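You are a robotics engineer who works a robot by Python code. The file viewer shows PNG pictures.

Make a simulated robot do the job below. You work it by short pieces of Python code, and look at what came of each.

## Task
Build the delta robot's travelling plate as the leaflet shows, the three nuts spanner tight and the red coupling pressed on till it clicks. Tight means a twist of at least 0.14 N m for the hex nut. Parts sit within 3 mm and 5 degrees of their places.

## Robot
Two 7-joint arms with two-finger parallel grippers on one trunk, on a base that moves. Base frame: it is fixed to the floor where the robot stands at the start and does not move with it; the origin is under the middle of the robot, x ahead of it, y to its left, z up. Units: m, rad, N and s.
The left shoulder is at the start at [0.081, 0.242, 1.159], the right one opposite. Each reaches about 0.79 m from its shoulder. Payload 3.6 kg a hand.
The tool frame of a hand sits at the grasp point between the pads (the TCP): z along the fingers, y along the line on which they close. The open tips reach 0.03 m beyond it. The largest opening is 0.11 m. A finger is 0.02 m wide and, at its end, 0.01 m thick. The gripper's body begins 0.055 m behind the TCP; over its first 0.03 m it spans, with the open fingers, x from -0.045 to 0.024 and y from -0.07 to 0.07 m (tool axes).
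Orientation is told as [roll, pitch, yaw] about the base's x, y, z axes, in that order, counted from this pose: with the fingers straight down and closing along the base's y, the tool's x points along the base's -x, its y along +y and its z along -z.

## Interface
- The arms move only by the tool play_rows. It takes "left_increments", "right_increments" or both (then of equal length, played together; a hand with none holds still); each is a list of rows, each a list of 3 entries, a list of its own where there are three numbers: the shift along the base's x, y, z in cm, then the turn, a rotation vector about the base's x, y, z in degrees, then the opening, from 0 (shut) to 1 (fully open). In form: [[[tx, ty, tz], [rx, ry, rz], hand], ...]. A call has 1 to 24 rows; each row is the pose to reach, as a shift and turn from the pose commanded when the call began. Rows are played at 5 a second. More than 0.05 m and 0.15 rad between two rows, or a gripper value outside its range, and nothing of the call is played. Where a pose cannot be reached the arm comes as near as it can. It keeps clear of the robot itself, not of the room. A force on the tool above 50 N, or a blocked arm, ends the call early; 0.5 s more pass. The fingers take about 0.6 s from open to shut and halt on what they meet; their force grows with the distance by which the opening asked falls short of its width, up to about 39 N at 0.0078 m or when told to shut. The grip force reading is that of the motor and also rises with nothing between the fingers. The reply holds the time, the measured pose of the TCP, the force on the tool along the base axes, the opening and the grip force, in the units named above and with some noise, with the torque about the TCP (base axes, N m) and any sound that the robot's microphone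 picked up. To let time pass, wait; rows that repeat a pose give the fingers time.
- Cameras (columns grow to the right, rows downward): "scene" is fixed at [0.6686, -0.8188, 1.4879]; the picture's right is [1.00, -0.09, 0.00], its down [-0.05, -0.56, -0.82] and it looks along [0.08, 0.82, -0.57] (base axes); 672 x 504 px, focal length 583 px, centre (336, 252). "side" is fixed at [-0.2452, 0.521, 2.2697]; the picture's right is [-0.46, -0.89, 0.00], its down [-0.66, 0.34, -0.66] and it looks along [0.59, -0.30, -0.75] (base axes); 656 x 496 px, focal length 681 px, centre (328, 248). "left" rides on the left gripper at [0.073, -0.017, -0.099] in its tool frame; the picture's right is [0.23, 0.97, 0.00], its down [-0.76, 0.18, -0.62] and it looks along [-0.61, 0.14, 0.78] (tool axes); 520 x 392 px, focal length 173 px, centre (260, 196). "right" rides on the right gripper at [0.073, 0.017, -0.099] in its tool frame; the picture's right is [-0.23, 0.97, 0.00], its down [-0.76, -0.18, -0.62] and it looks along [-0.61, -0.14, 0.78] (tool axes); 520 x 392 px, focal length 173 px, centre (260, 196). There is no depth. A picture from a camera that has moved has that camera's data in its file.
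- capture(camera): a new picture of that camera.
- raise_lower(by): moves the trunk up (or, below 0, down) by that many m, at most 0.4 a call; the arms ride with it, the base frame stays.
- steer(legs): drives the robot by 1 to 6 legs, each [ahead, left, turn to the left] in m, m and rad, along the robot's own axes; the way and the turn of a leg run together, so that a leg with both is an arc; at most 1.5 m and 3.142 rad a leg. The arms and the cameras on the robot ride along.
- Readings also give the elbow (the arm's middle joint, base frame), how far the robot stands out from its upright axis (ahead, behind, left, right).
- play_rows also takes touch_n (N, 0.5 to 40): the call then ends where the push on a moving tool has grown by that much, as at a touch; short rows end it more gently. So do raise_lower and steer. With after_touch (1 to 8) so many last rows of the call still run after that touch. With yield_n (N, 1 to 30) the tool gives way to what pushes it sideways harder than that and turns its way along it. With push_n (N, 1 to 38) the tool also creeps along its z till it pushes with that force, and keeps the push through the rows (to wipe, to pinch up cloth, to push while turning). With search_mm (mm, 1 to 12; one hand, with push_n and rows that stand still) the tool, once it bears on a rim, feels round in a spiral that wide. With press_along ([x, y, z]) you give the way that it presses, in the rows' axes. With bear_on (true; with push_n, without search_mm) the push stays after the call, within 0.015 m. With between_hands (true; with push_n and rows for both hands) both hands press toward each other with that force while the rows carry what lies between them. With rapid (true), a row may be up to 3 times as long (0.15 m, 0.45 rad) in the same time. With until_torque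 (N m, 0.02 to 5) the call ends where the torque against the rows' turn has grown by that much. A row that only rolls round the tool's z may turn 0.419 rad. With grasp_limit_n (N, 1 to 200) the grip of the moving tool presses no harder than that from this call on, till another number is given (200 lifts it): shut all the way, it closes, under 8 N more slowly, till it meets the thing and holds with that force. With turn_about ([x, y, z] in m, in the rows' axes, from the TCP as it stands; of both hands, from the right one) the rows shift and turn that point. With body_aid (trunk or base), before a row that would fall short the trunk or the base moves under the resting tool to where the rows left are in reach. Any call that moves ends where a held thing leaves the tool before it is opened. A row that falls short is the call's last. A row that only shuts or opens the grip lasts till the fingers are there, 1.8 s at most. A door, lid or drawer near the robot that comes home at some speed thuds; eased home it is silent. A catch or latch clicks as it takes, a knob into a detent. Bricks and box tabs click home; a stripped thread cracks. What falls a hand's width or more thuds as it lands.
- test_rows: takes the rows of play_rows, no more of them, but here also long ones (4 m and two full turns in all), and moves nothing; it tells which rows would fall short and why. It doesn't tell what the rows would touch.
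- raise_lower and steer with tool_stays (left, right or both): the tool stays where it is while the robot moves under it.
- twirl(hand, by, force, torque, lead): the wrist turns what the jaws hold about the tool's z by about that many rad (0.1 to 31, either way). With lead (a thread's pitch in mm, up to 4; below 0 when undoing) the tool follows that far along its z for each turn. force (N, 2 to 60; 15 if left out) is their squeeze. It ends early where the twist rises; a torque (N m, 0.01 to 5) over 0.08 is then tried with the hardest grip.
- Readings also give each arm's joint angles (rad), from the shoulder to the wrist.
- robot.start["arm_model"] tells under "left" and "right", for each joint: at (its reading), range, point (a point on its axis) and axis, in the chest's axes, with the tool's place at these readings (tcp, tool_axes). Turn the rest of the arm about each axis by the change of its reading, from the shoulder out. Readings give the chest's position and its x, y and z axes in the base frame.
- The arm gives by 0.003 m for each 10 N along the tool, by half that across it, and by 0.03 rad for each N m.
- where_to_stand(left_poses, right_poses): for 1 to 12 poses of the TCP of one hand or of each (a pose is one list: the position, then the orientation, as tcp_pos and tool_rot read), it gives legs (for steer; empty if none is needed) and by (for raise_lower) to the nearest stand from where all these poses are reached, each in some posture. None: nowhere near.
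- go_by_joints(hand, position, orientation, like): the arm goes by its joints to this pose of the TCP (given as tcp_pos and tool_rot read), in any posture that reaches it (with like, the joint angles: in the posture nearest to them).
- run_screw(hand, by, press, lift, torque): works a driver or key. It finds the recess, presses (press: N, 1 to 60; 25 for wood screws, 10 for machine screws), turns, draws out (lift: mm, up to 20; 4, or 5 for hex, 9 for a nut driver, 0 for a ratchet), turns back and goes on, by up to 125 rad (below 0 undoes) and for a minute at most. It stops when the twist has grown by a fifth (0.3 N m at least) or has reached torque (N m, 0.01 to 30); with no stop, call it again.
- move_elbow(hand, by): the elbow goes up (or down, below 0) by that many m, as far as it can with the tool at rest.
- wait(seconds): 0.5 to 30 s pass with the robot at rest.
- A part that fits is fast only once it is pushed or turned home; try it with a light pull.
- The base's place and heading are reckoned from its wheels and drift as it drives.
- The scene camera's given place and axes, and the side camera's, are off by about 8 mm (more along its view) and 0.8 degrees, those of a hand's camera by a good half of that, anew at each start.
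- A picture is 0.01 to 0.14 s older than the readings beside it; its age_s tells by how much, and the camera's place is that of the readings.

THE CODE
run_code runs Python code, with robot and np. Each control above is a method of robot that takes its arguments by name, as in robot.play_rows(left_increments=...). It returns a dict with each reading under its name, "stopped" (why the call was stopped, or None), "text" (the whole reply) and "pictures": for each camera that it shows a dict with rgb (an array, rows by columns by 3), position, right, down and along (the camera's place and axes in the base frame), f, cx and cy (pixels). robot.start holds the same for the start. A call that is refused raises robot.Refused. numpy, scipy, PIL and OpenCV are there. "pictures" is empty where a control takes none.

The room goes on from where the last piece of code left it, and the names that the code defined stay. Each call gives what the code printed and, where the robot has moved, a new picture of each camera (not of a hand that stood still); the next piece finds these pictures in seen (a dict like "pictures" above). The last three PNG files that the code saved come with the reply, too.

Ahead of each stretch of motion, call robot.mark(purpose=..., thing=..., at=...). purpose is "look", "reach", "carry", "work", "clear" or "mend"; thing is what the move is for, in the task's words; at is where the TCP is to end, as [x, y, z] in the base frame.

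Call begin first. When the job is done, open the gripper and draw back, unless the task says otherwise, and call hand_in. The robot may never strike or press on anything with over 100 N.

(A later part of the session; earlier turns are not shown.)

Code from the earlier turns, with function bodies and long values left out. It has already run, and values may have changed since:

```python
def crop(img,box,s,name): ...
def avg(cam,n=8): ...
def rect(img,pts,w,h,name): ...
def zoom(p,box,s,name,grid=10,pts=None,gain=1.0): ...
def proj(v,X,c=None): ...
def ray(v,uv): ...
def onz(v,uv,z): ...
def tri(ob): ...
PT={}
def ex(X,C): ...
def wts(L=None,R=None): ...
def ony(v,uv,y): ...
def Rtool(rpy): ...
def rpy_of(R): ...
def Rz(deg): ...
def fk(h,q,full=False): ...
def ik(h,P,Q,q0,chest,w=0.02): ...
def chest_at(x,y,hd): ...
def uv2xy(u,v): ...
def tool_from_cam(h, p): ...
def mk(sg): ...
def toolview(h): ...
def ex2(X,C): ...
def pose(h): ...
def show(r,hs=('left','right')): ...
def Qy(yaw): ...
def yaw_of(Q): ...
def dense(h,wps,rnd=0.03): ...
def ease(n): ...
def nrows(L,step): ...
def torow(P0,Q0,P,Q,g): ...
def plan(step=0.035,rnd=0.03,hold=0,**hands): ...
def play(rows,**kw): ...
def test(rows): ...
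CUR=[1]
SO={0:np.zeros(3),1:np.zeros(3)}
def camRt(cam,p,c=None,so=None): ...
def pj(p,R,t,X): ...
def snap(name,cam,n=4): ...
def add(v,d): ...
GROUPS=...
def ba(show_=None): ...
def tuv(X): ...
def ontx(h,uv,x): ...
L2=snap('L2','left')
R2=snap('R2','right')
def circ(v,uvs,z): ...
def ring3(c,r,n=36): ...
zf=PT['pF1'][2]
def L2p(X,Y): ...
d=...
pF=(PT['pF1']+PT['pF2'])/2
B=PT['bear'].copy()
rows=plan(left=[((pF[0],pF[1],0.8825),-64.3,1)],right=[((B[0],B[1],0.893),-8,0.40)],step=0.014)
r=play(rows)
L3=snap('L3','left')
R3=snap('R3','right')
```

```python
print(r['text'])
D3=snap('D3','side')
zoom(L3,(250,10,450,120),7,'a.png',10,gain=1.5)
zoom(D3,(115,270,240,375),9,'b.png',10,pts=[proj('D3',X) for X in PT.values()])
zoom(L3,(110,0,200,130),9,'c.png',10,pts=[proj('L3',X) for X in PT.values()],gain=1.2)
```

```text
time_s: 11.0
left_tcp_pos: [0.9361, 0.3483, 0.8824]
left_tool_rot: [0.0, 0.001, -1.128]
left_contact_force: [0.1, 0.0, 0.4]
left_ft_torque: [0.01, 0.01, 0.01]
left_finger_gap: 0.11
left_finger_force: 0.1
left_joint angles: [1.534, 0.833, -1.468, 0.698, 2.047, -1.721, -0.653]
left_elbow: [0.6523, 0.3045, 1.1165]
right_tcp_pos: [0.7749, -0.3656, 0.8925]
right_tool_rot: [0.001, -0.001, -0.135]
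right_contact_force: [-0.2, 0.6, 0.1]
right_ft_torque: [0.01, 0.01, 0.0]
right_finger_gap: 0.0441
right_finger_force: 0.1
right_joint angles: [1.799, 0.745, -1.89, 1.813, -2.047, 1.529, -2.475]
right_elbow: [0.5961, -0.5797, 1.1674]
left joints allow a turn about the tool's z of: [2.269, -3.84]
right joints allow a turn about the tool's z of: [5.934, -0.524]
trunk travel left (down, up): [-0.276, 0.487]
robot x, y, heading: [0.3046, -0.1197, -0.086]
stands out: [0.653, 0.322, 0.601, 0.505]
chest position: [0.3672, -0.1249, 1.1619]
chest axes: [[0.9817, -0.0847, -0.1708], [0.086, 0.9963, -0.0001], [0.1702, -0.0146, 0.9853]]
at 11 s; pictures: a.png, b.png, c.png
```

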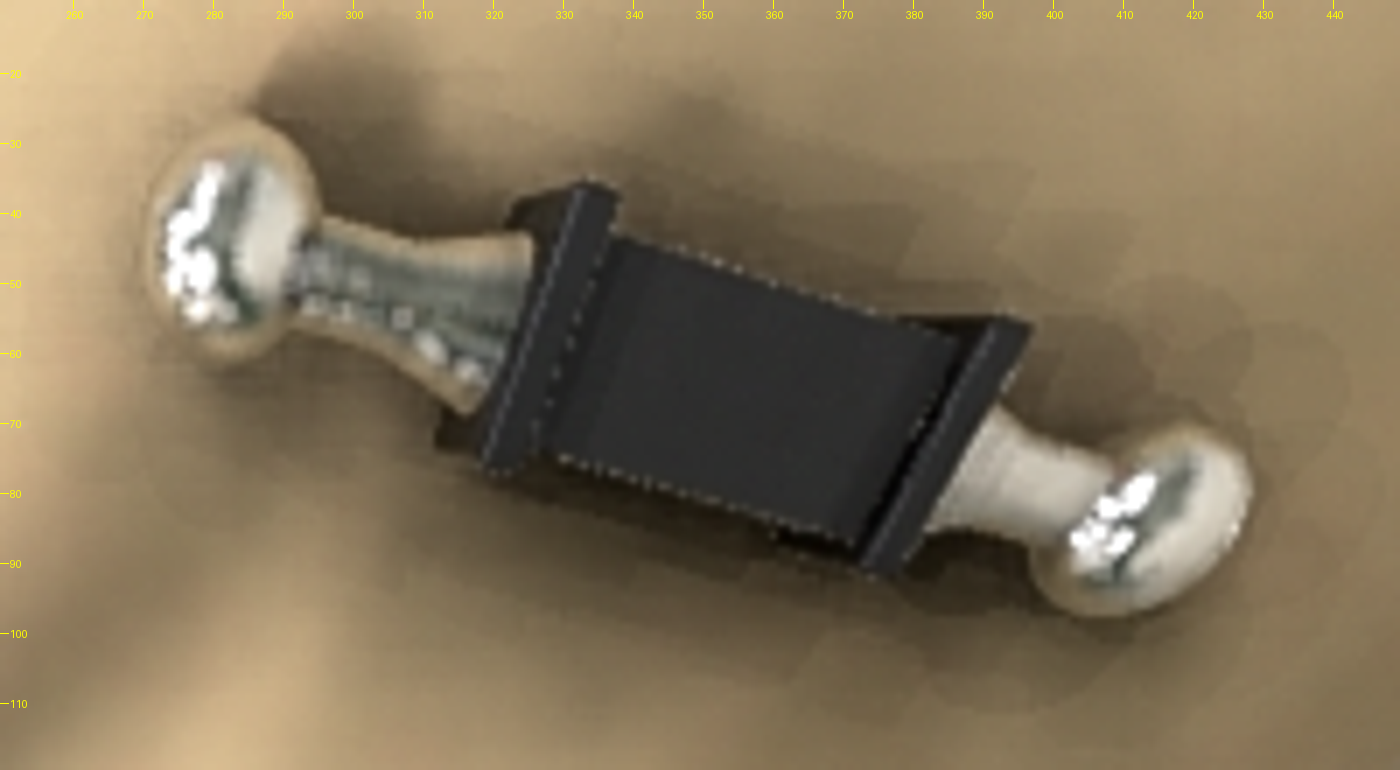

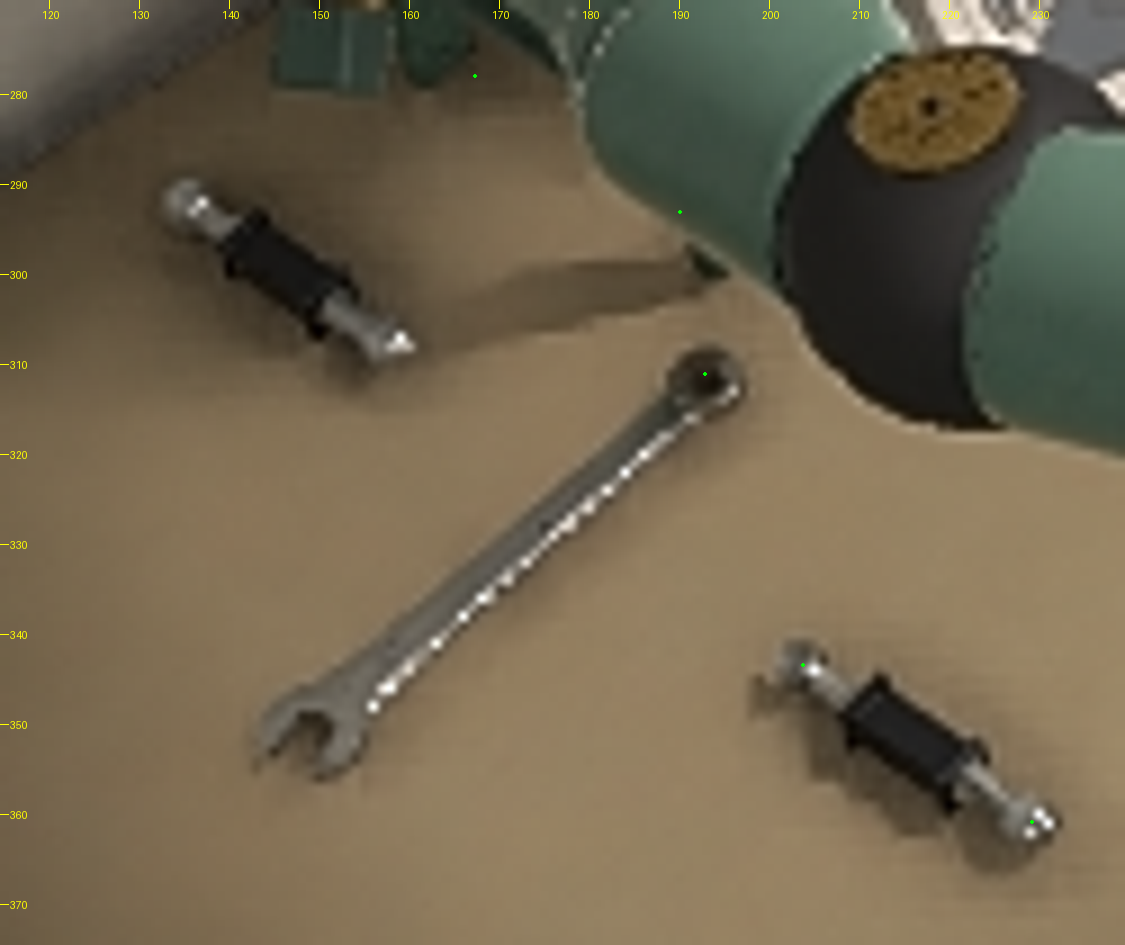

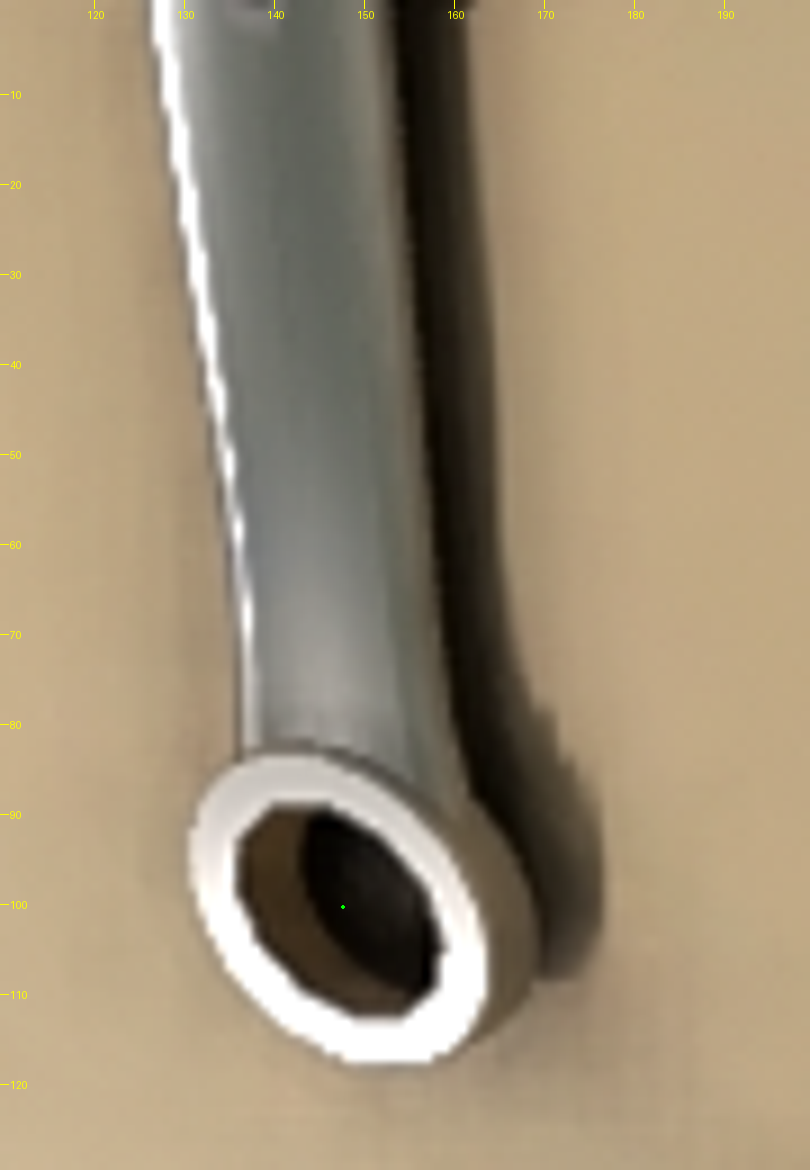

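```python
add('L3',{'pG1':(282.6,43.8),'pG2':(412.5,84.1),'ring':(147.1,100.6)})
add('D3',{'pG2':(135.3,292.1),'pG1':(157.8,307.3),'pM1':(229,360.8)})
add('R3',{'bear':(260.6,175.8),'pegB':(280.6,192.2)})
GROUPS[4]+=['pG1','pG2']
ba(['pG1','pG2','pF1','pF2','ring','bear','pegB','T2','pM1','pM2'])
pG=(PT['pG1']+PT['pG2'])/2; d=PT['pG2']-PT['pG1']; aG=np.degrees(np.arctan2(d[1],d[0])); print(pG,tuv(pG),np.linalg.norm(d),aG)
P,Q=pose('left')
rows=plan(left=[(P+[0,0,0.03],None,1),((pG[0],pG[1],P[2]+0.03),aG-90,1),((pG[0],pG[1],0.8825),aG-90,1)],step=0.02,rnd=0.015); test(rows)
zoom(R3,(320,20,520,230),6,'a.png',10,pts=[proj('R3',X) for X in PT.values()],gain=1.2)
```

```text
scene [ -5.1016   0.4255 -17.7162] [ 0.672  -0.461  -0.3141] sd [2.5 2.  1.8]
side [ 0.5112  1.9169 -7.6068] [0.2255 0.163  0.2778] sd [3.9 4.2 2.3]
left [-1.6553  0.9148 -3.7174] [ 0.1926 -0.5355  0.1935] sd [0.4 0.4 0.7]
right [-0.6283 -3.7193 -0.488 ] [-0.5838  0.0351  0.0425] sd [0.4 0.4 0.7]
{0: ([3.4, -4.6], np.float64(0.29)), 1: ([0.0, 0.0], np.float64(0.0))}
T2 [ 0.8318 -0.0386  0.8574] [0.9 0.7 0.9] {'S0': [0.6, 0.0], 'D0': [-0.2, -0.3], 'R0': [0.0, -0.1], 'L1': [-0.3, -0.4], 'R1': [0.2, -0.4]}
bear [ 0.7754 -0.365   0.8672] [0.6 0.5 0.9] {'S0': [-0.4, 0.1], 'R0': [-0.2, 0.2], 'L0': [0.7, 0.3], 'R1': [0.2, 0.1], 'L1': [0.1, -0.8], 'R2': [-0.5, -0.2], 'R3': [0.2, 0.6]}
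pM1 [0.6557 0.3177 0.8572] [0.7 0.8 0.9] {'S0': [0.0, -0.1], 'R0': [0.1, -0.8], 'L0': [0.1, -0.3], 'L1': [-0.3, 0.3], 'D3': [0.0, 0.1]}
pM2 [0.7317 0.3547 0.8569] [0.8 0.8 0.9] {'S0': [-0.5, -0.3], 'R0': [-0.2, 0.0], 'L0': [-0.2, 0.7], 'D0': [-0.1, 0.4], 'L1': [-0.0, 0.2]}
pF1 [0.8967 0.331  0.8572] [0.5 0.6 0.9] {'S0': [0.1, 0.1], 'D0': [-0.1, -0.0], 'R0': [-0.3, -0.4], 'L1': [-0.1, 0.8], 'L2': [-0.1, -0.2]}
pF2 [0.9736 0.368  0.8572] [0.7 0.6 1. ] {'D0': [-0.1, 0.2], 'R0': [-0.8, -0.5], 'L2': [0.1, 0.0]}
ring [0.8398 0.3442 0.8547] [0.5 0.5 0.9] {'S0': [-0.1, 0.2], 'D0': [-0.1, 0.1], 'R0': [-0.0, 0.4], 'L1': [0.1, 0.3], 'L2': [-0.3, 0.1], 'L3': [0.1, -0.1]}
pegB [ 0.7964 -0.3541  0.8691] [0.7 0.5 0.9] {'R1': [0.5, 0.2], 'S0': [-0.3, -0.1], 'R2': [-0.8, -0.2], 'R3': [0.2, 0.5]}
pG1 [0.8917 0.4208 0.8569] [0.5 0.4 0.9] {'L3': [-0.0, -0.0], 'D3': [-0.1, -0.0]}
pG2 [0.9681 0.4566 0.8569] [0.7 0.6 0.9] {'L3': [0.0, -0.1], 'D3': [0.3, -0.5]}
right [[-0.9, -0.6], [-0.3, 0.0], [0.3, 0.2], [0.1, -0.2]]
left [[0.3, 0.3], [0.1, 0.2], [-0.3, -0.1], [-0.0, 0.1]]
[0.9299 0.4387 0.8569] [1.017  0.1512] 0.08432711382580486 25.071185254168643
10 rows: left hand would fall short: row 6, 7, 8, 9, 10 (row 6: the arm is stretched; short by 0.008 m and 0.0 rad; the last pose is in reach with the trunk moved by -0.05 m; with body_aid the robot looks for a place from which the rows are in reach)
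at 11 s; pictures: scene, side, a.png
```

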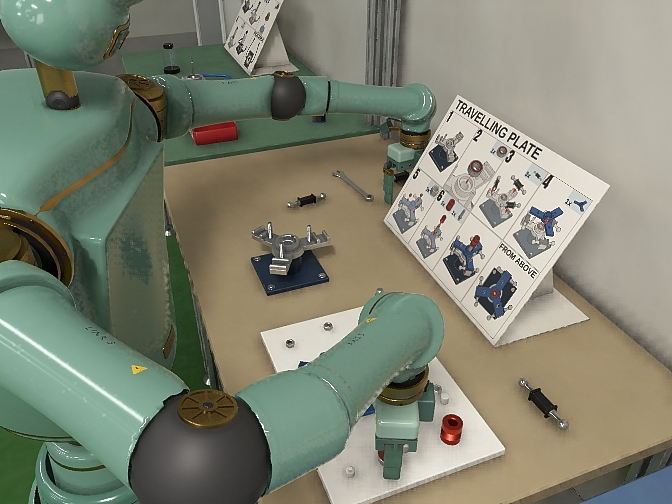

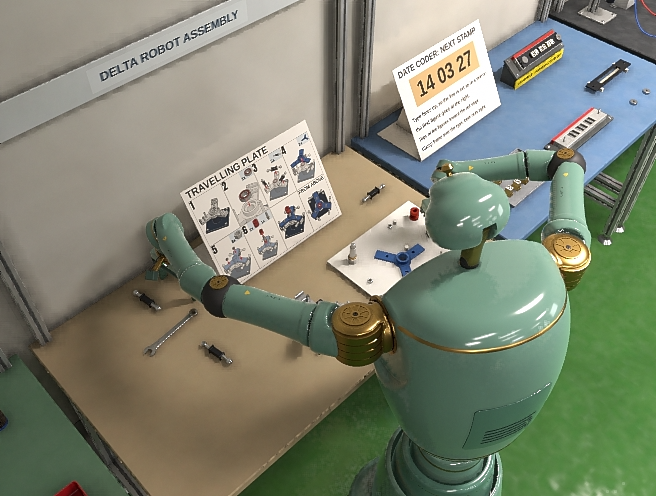

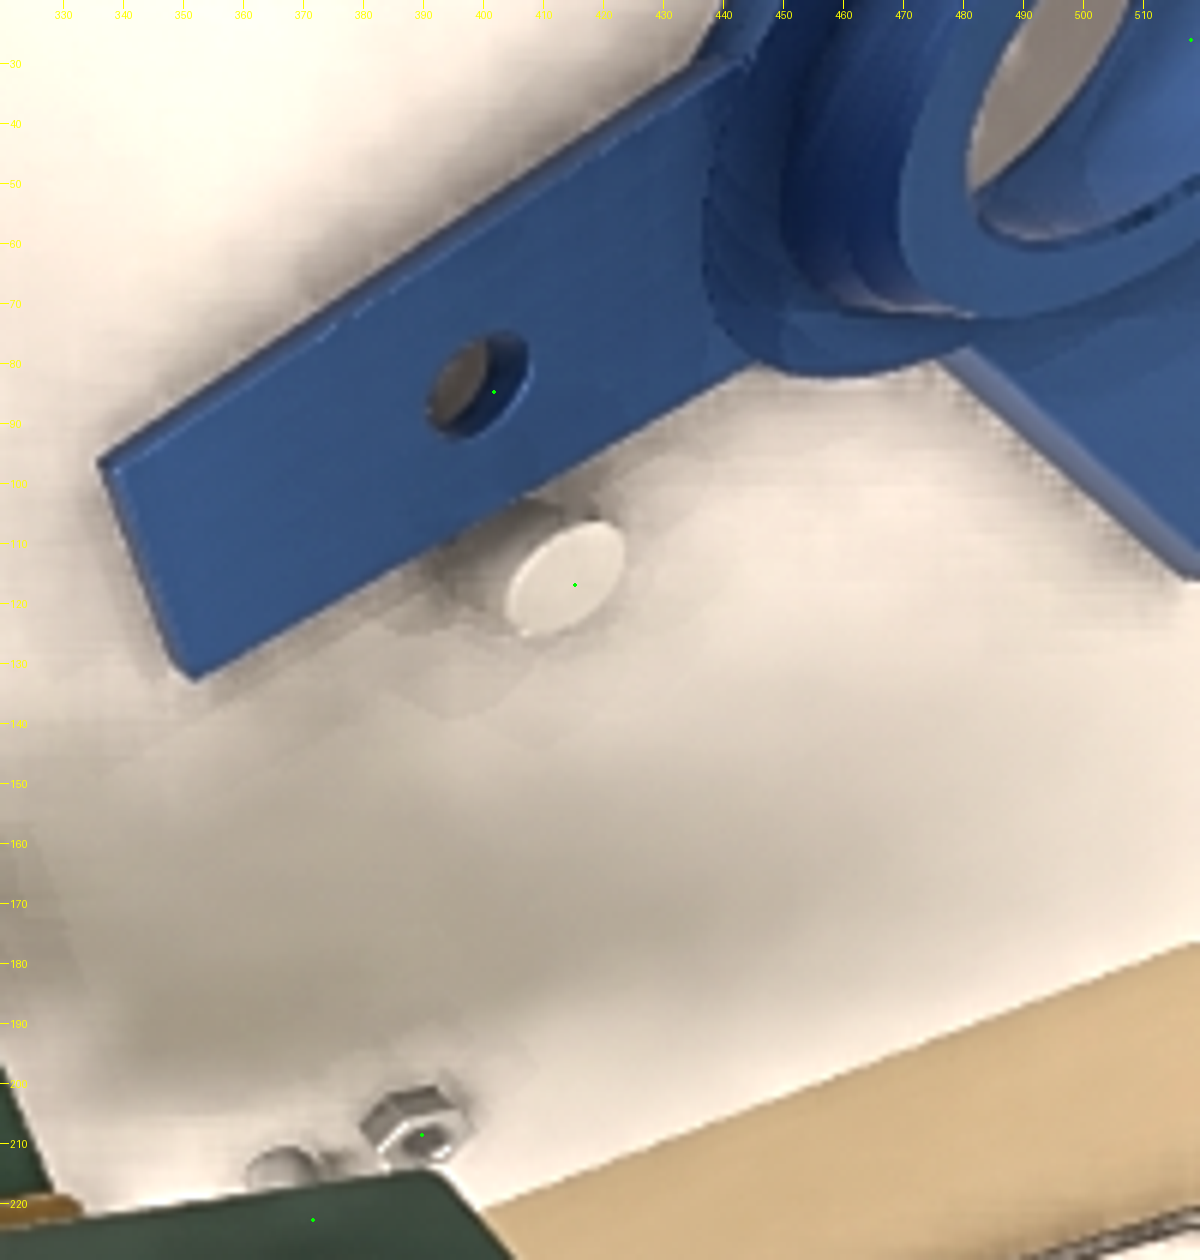

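```python
S3=snap('S3','scene')
def onv(view,uv,v):
    t,d=ray(view,uv); t=Rz(-16.8)@t; d=Rz(-16.8)@d; return t+d*(v-t[1])/d[1]
for uv in [(164,150),(166,220),(171,290),(176,335),(170,370),(152,405),(180,450)]: print(uv,onv('S3',uv,-0.25),onv('S3',uv,-0.15))
for uv in [(157,169),(205,330),(257,500)]: print('edge',tuv(onz('S0',uv,0.85)))
for v,uv in [('L3',(366,207)),('L3',(519,56)),('L2',(340,178)),('L2',(400,107))]: print('wall',tuv(onz(v,uv,0.85)))
print(tuv([0.3046,-0.1197,0]))
print(wts(L=[[pG[0],pG[1],0.8825,0,0,np.radians(aG-90)],[pG[0],pG[1],0.93,0,0,np.radians(aG-90)]]))
zoom(S3,(60,100,280,504),3,'a.png',20,gain=1.3)
```

```text
(164, 150) [ 0.4476 -0.25    1.1825] [ 0.4541 -0.15    1.1402]
(166, 220) [ 0.4337 -0.25    1.0788] [ 0.4384 -0.15    1.0225]
(171, 290) [ 0.422  -0.25    0.9583] [ 0.4251 -0.15    0.8858]
(176, 335) [ 0.4162 -0.25    0.8695] [ 0.4185 -0.15    0.7851]
(170, 370) [ 0.3959 -0.25    0.7993] [ 0.3955 -0.15    0.7053]
(152, 405) [ 0.3554 -0.25    0.7315] [ 0.3495 -0.15    0.6285]
(180, 450) [ 0.3829 -0.25    0.5995] [ 0.3808 -0.15    0.4787]
edge [0.4665 0.422 ]
edge [ 0.4635 -0.2319]
edge [ 0.4634 -0.5652]
wall [1.1129 0.0615]
wall [1.1107 0.192 ]
wall [1.1086 0.0593]
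wall [1.1115 0.1513]
[ 0.257  -0.2026]
legs: [[0.0, 0.225, 0.0], [0.0, 0.0, -0.262]] by: 0.0
at 11 s; pictures: scene, side, a.png
```

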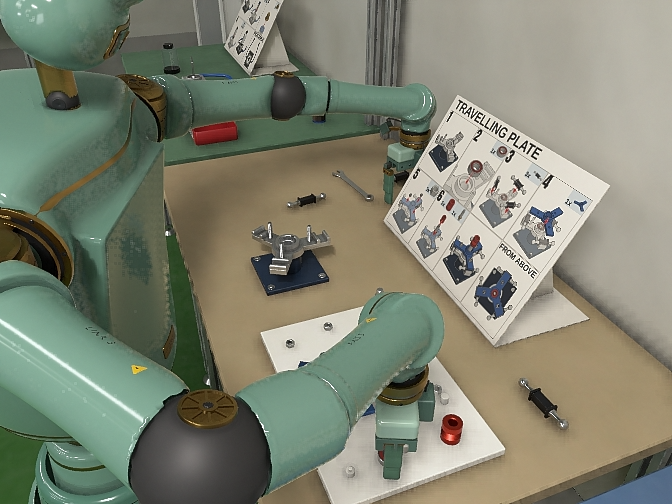

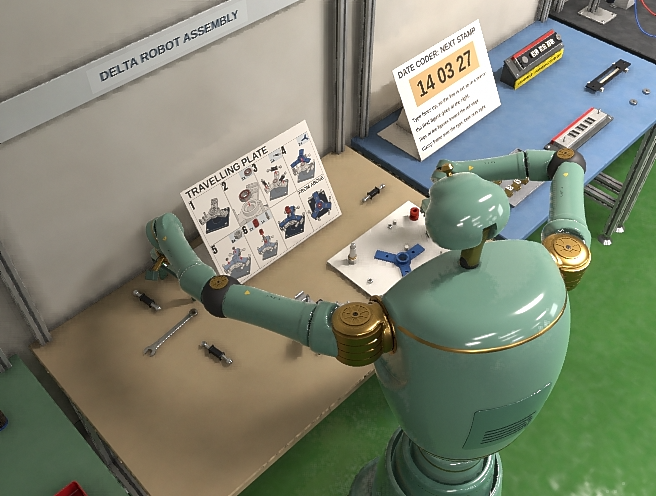

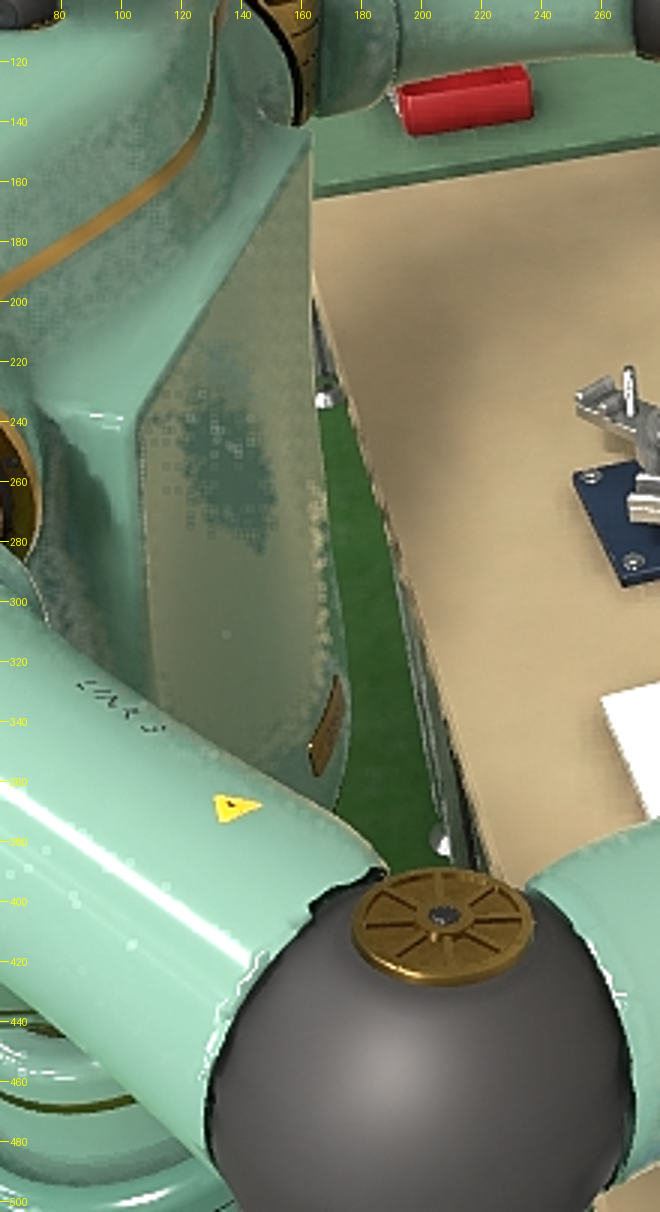

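```python
Z3=[0,0,0]
def grip(h,g,**kw): return play({h+'_increments':[[Z3,Z3,g]]},**kw)
robot.mark(purpose='reach',thing='bearing',at=[float(B[0]),float(B[1]),0.893])
r=grip('right',0.0,grasp_limit_n=20)
R4=snap('R4','right')
PL,QL=pose('left');PR,QR=pose('right')
robot.mark(purpose='carry',thing='bearing (right hand); left hand lifts toward the shifted ball pin',at=[float(PR[0]),float(PR[1]),0.99])
rows=plan(left=[(PL+[-0.004,0,0.04],None,1)],right=[(PR+[0,0,0.10],None,0)],step=0.03)
r=play(rows)
R5=snap('R5','right')
zoom(R4,(220,135,310,205),12,'a.png',10,gain=1.2)
zoom(R5,(220,135,310,205),12,'b.png',10,gain=1.2)
```

```text
t 11.9 stopped None
  right [0.7746, -0.3652, 0.892] [ 0.1 -0.1 -7.7] F [0.4, -0.1, -0.5] T [0.01, -0.05, 0.02] gap 0.0313 18.6 q [ 1.8   0.74 -1.89  1.81 -2.05  1.53 -2.47]
  | right joints allow a turn about the tool's z of: [5.934, -0.524]
t 13.5 stopped None
  left [0.9316, 0.3479, 0.9252] [  0.    0.1 -64.6] F [-0.7, -0.4, 0.1] T [0.02, 0.02, 0.01] gap 0.11 0.1 q [ 1.62  0.89 -1.51  0.8   2.11 -1.81 -0.56]
  right [0.7756, -0.3664, 0.9928] [ 0.1  0.  -7.7] F [-0.6, 0.2, 0.5] T [0.01, 0.03, 0.01] gap 0.0313 18.8 q [ 2.    0.76 -1.84  1.84 -1.94  1.72 -2.58]
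  | left joints allow a turn about the tool's z of: [2.443, -3.665]
  | right joints allow a turn about the tool's z of: [6.109, -0.349]
at 13 s; pictures: scene, right, left, side, a.png, b.png
```

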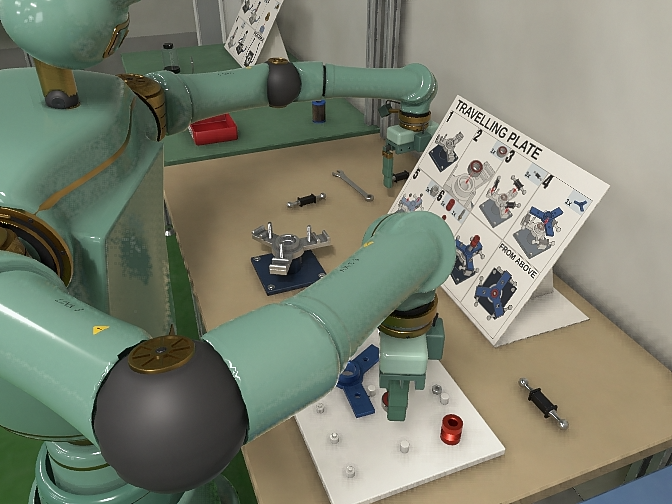

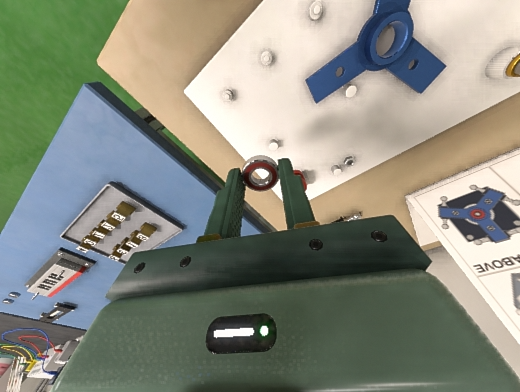

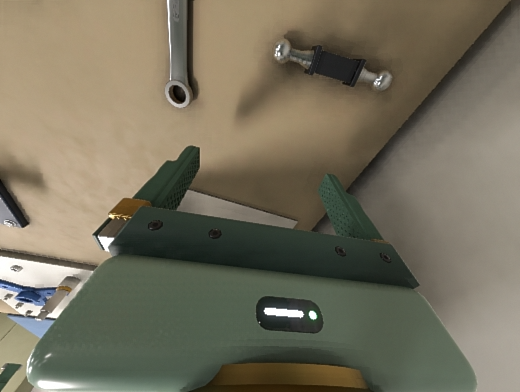

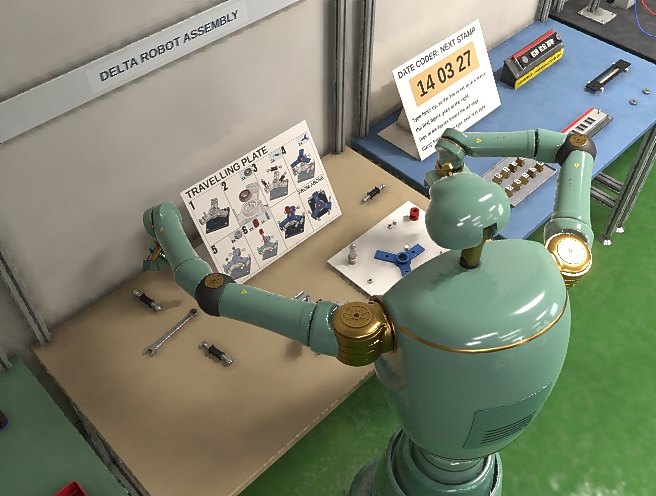

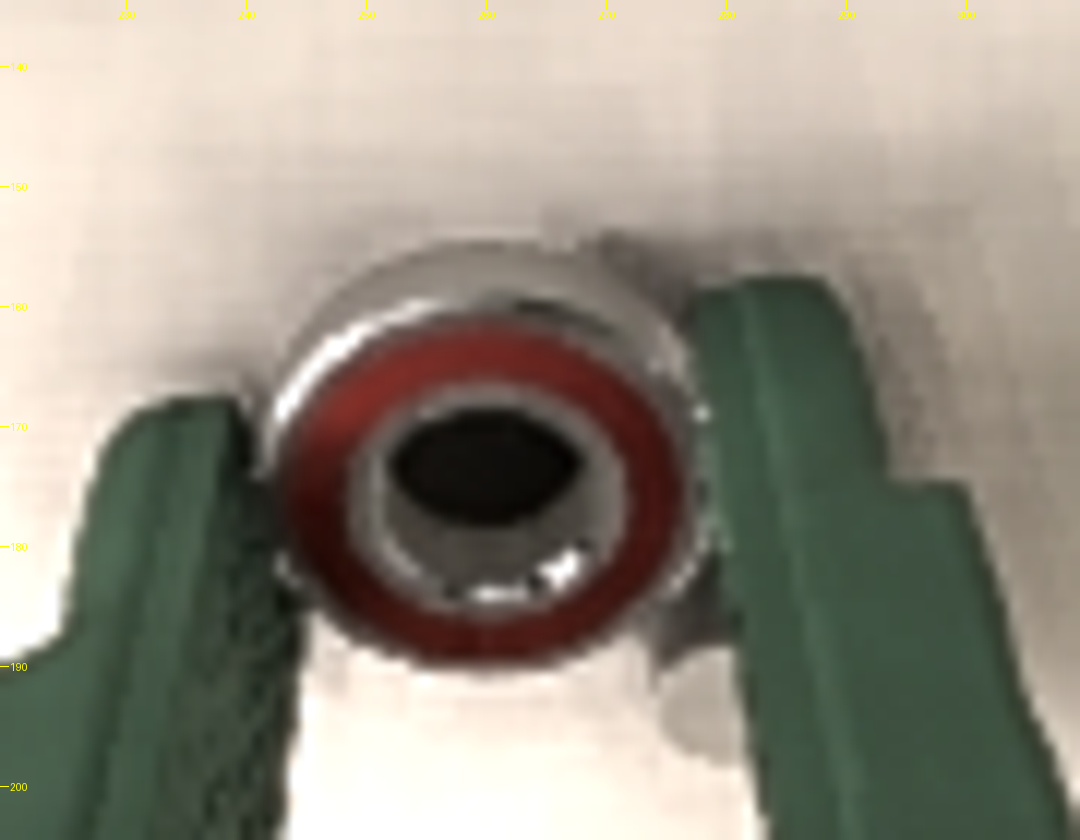

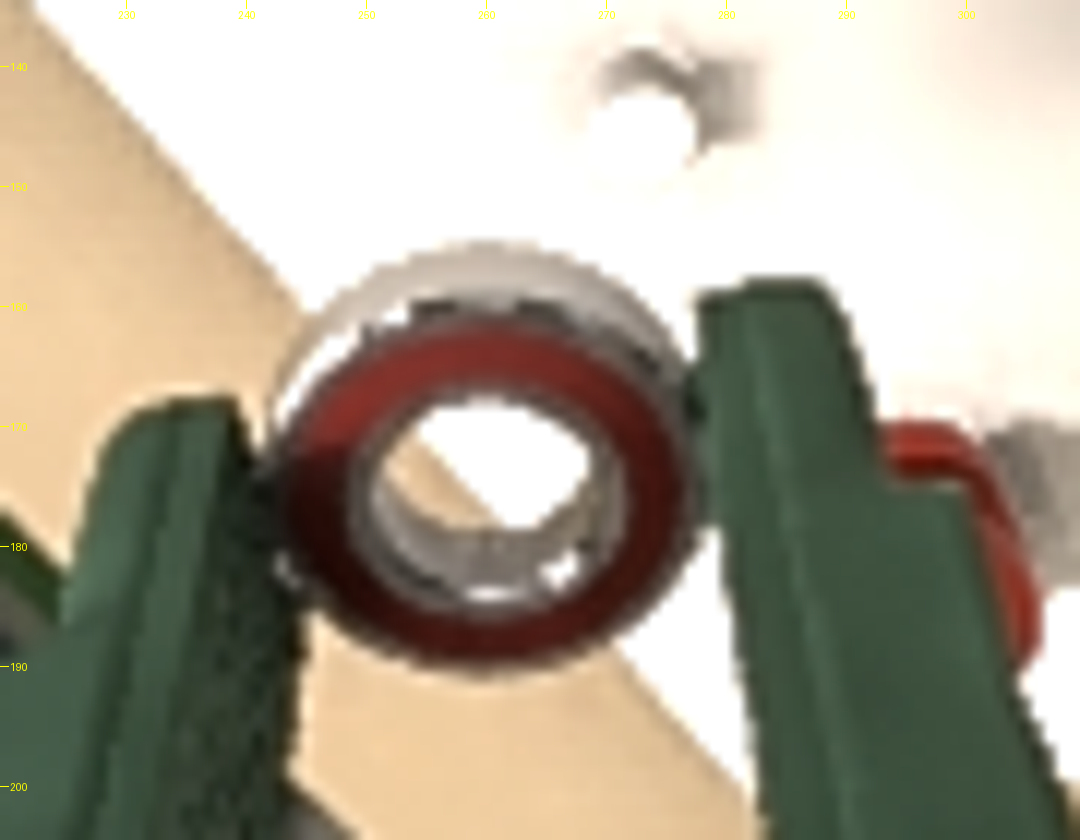

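```python
for h in('left','right'): P,Q=pose(h); print(h,P,np.degrees(rpy_of(Q)))
L4=snap('L4','left')
robot.mark(purpose='mend',thing='far ball pin (it shifted)',at=[float(pG[0]),float(pG[1]),0.8825])
d=Rz(21.7)@np.array([0.014,0.087,0])
r=robot.steer(legs=[[float(d[0]),float(d[1]),0.0]]); show(r); print(r['robot x, y, heading'])
def newstand():
    k=max(SO)+1; SO[k]=np.zeros(3); CUR[0]=k
newstand()
L5=snap('L5','left');R6=snap('R6','right')
zoom(L5,(150,60,350,200),7,'a.png',10,pts=[proj('L5',X) for X in PT.values()],gain=1.3)
zoom(R6,(170,40,420,230),6,'b.png',10,pts=[proj('R6',X) for X in PT.values()])
zoom(L4,(150,0,420,130),5.5,'c.png',10,pts=[proj('L4',X) for X in PT.values()],gain=1.3)
```

```text
left [0.9318 0.3494 0.9242] [  0.0225  -0.0701 -64.3095]
right [ 0.7756 -0.366   0.994 ] [ 0.0745 -0.0272 -7.9288]
t 15.0 stopped None
  left [0.9188, 0.4366, 0.9243] [  0.   -0.1 -64.7] F [-0.1, 0.5, 0.5] T [-0.04, 0.01, -0.04] gap 0.11 0.1 q [ 1.62  0.89 -1.51  0.8   2.11 -1.81 -0.56]
  right [0.7645, -0.2761, 0.9932] [ 0.1 -0.1 -7.7] F [-0.2, 0.8, 0.4] T [0.0, -0.01, 0.03] gap 0.0313 18.1 q [ 2.    0.76 -1.84  1.84 -1.94  1.72 -2.58]
[0.2957, -0.0267, -0.09]
at 15 s; pictures: scene, right, left, side, a.png, b.png, c.png
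```

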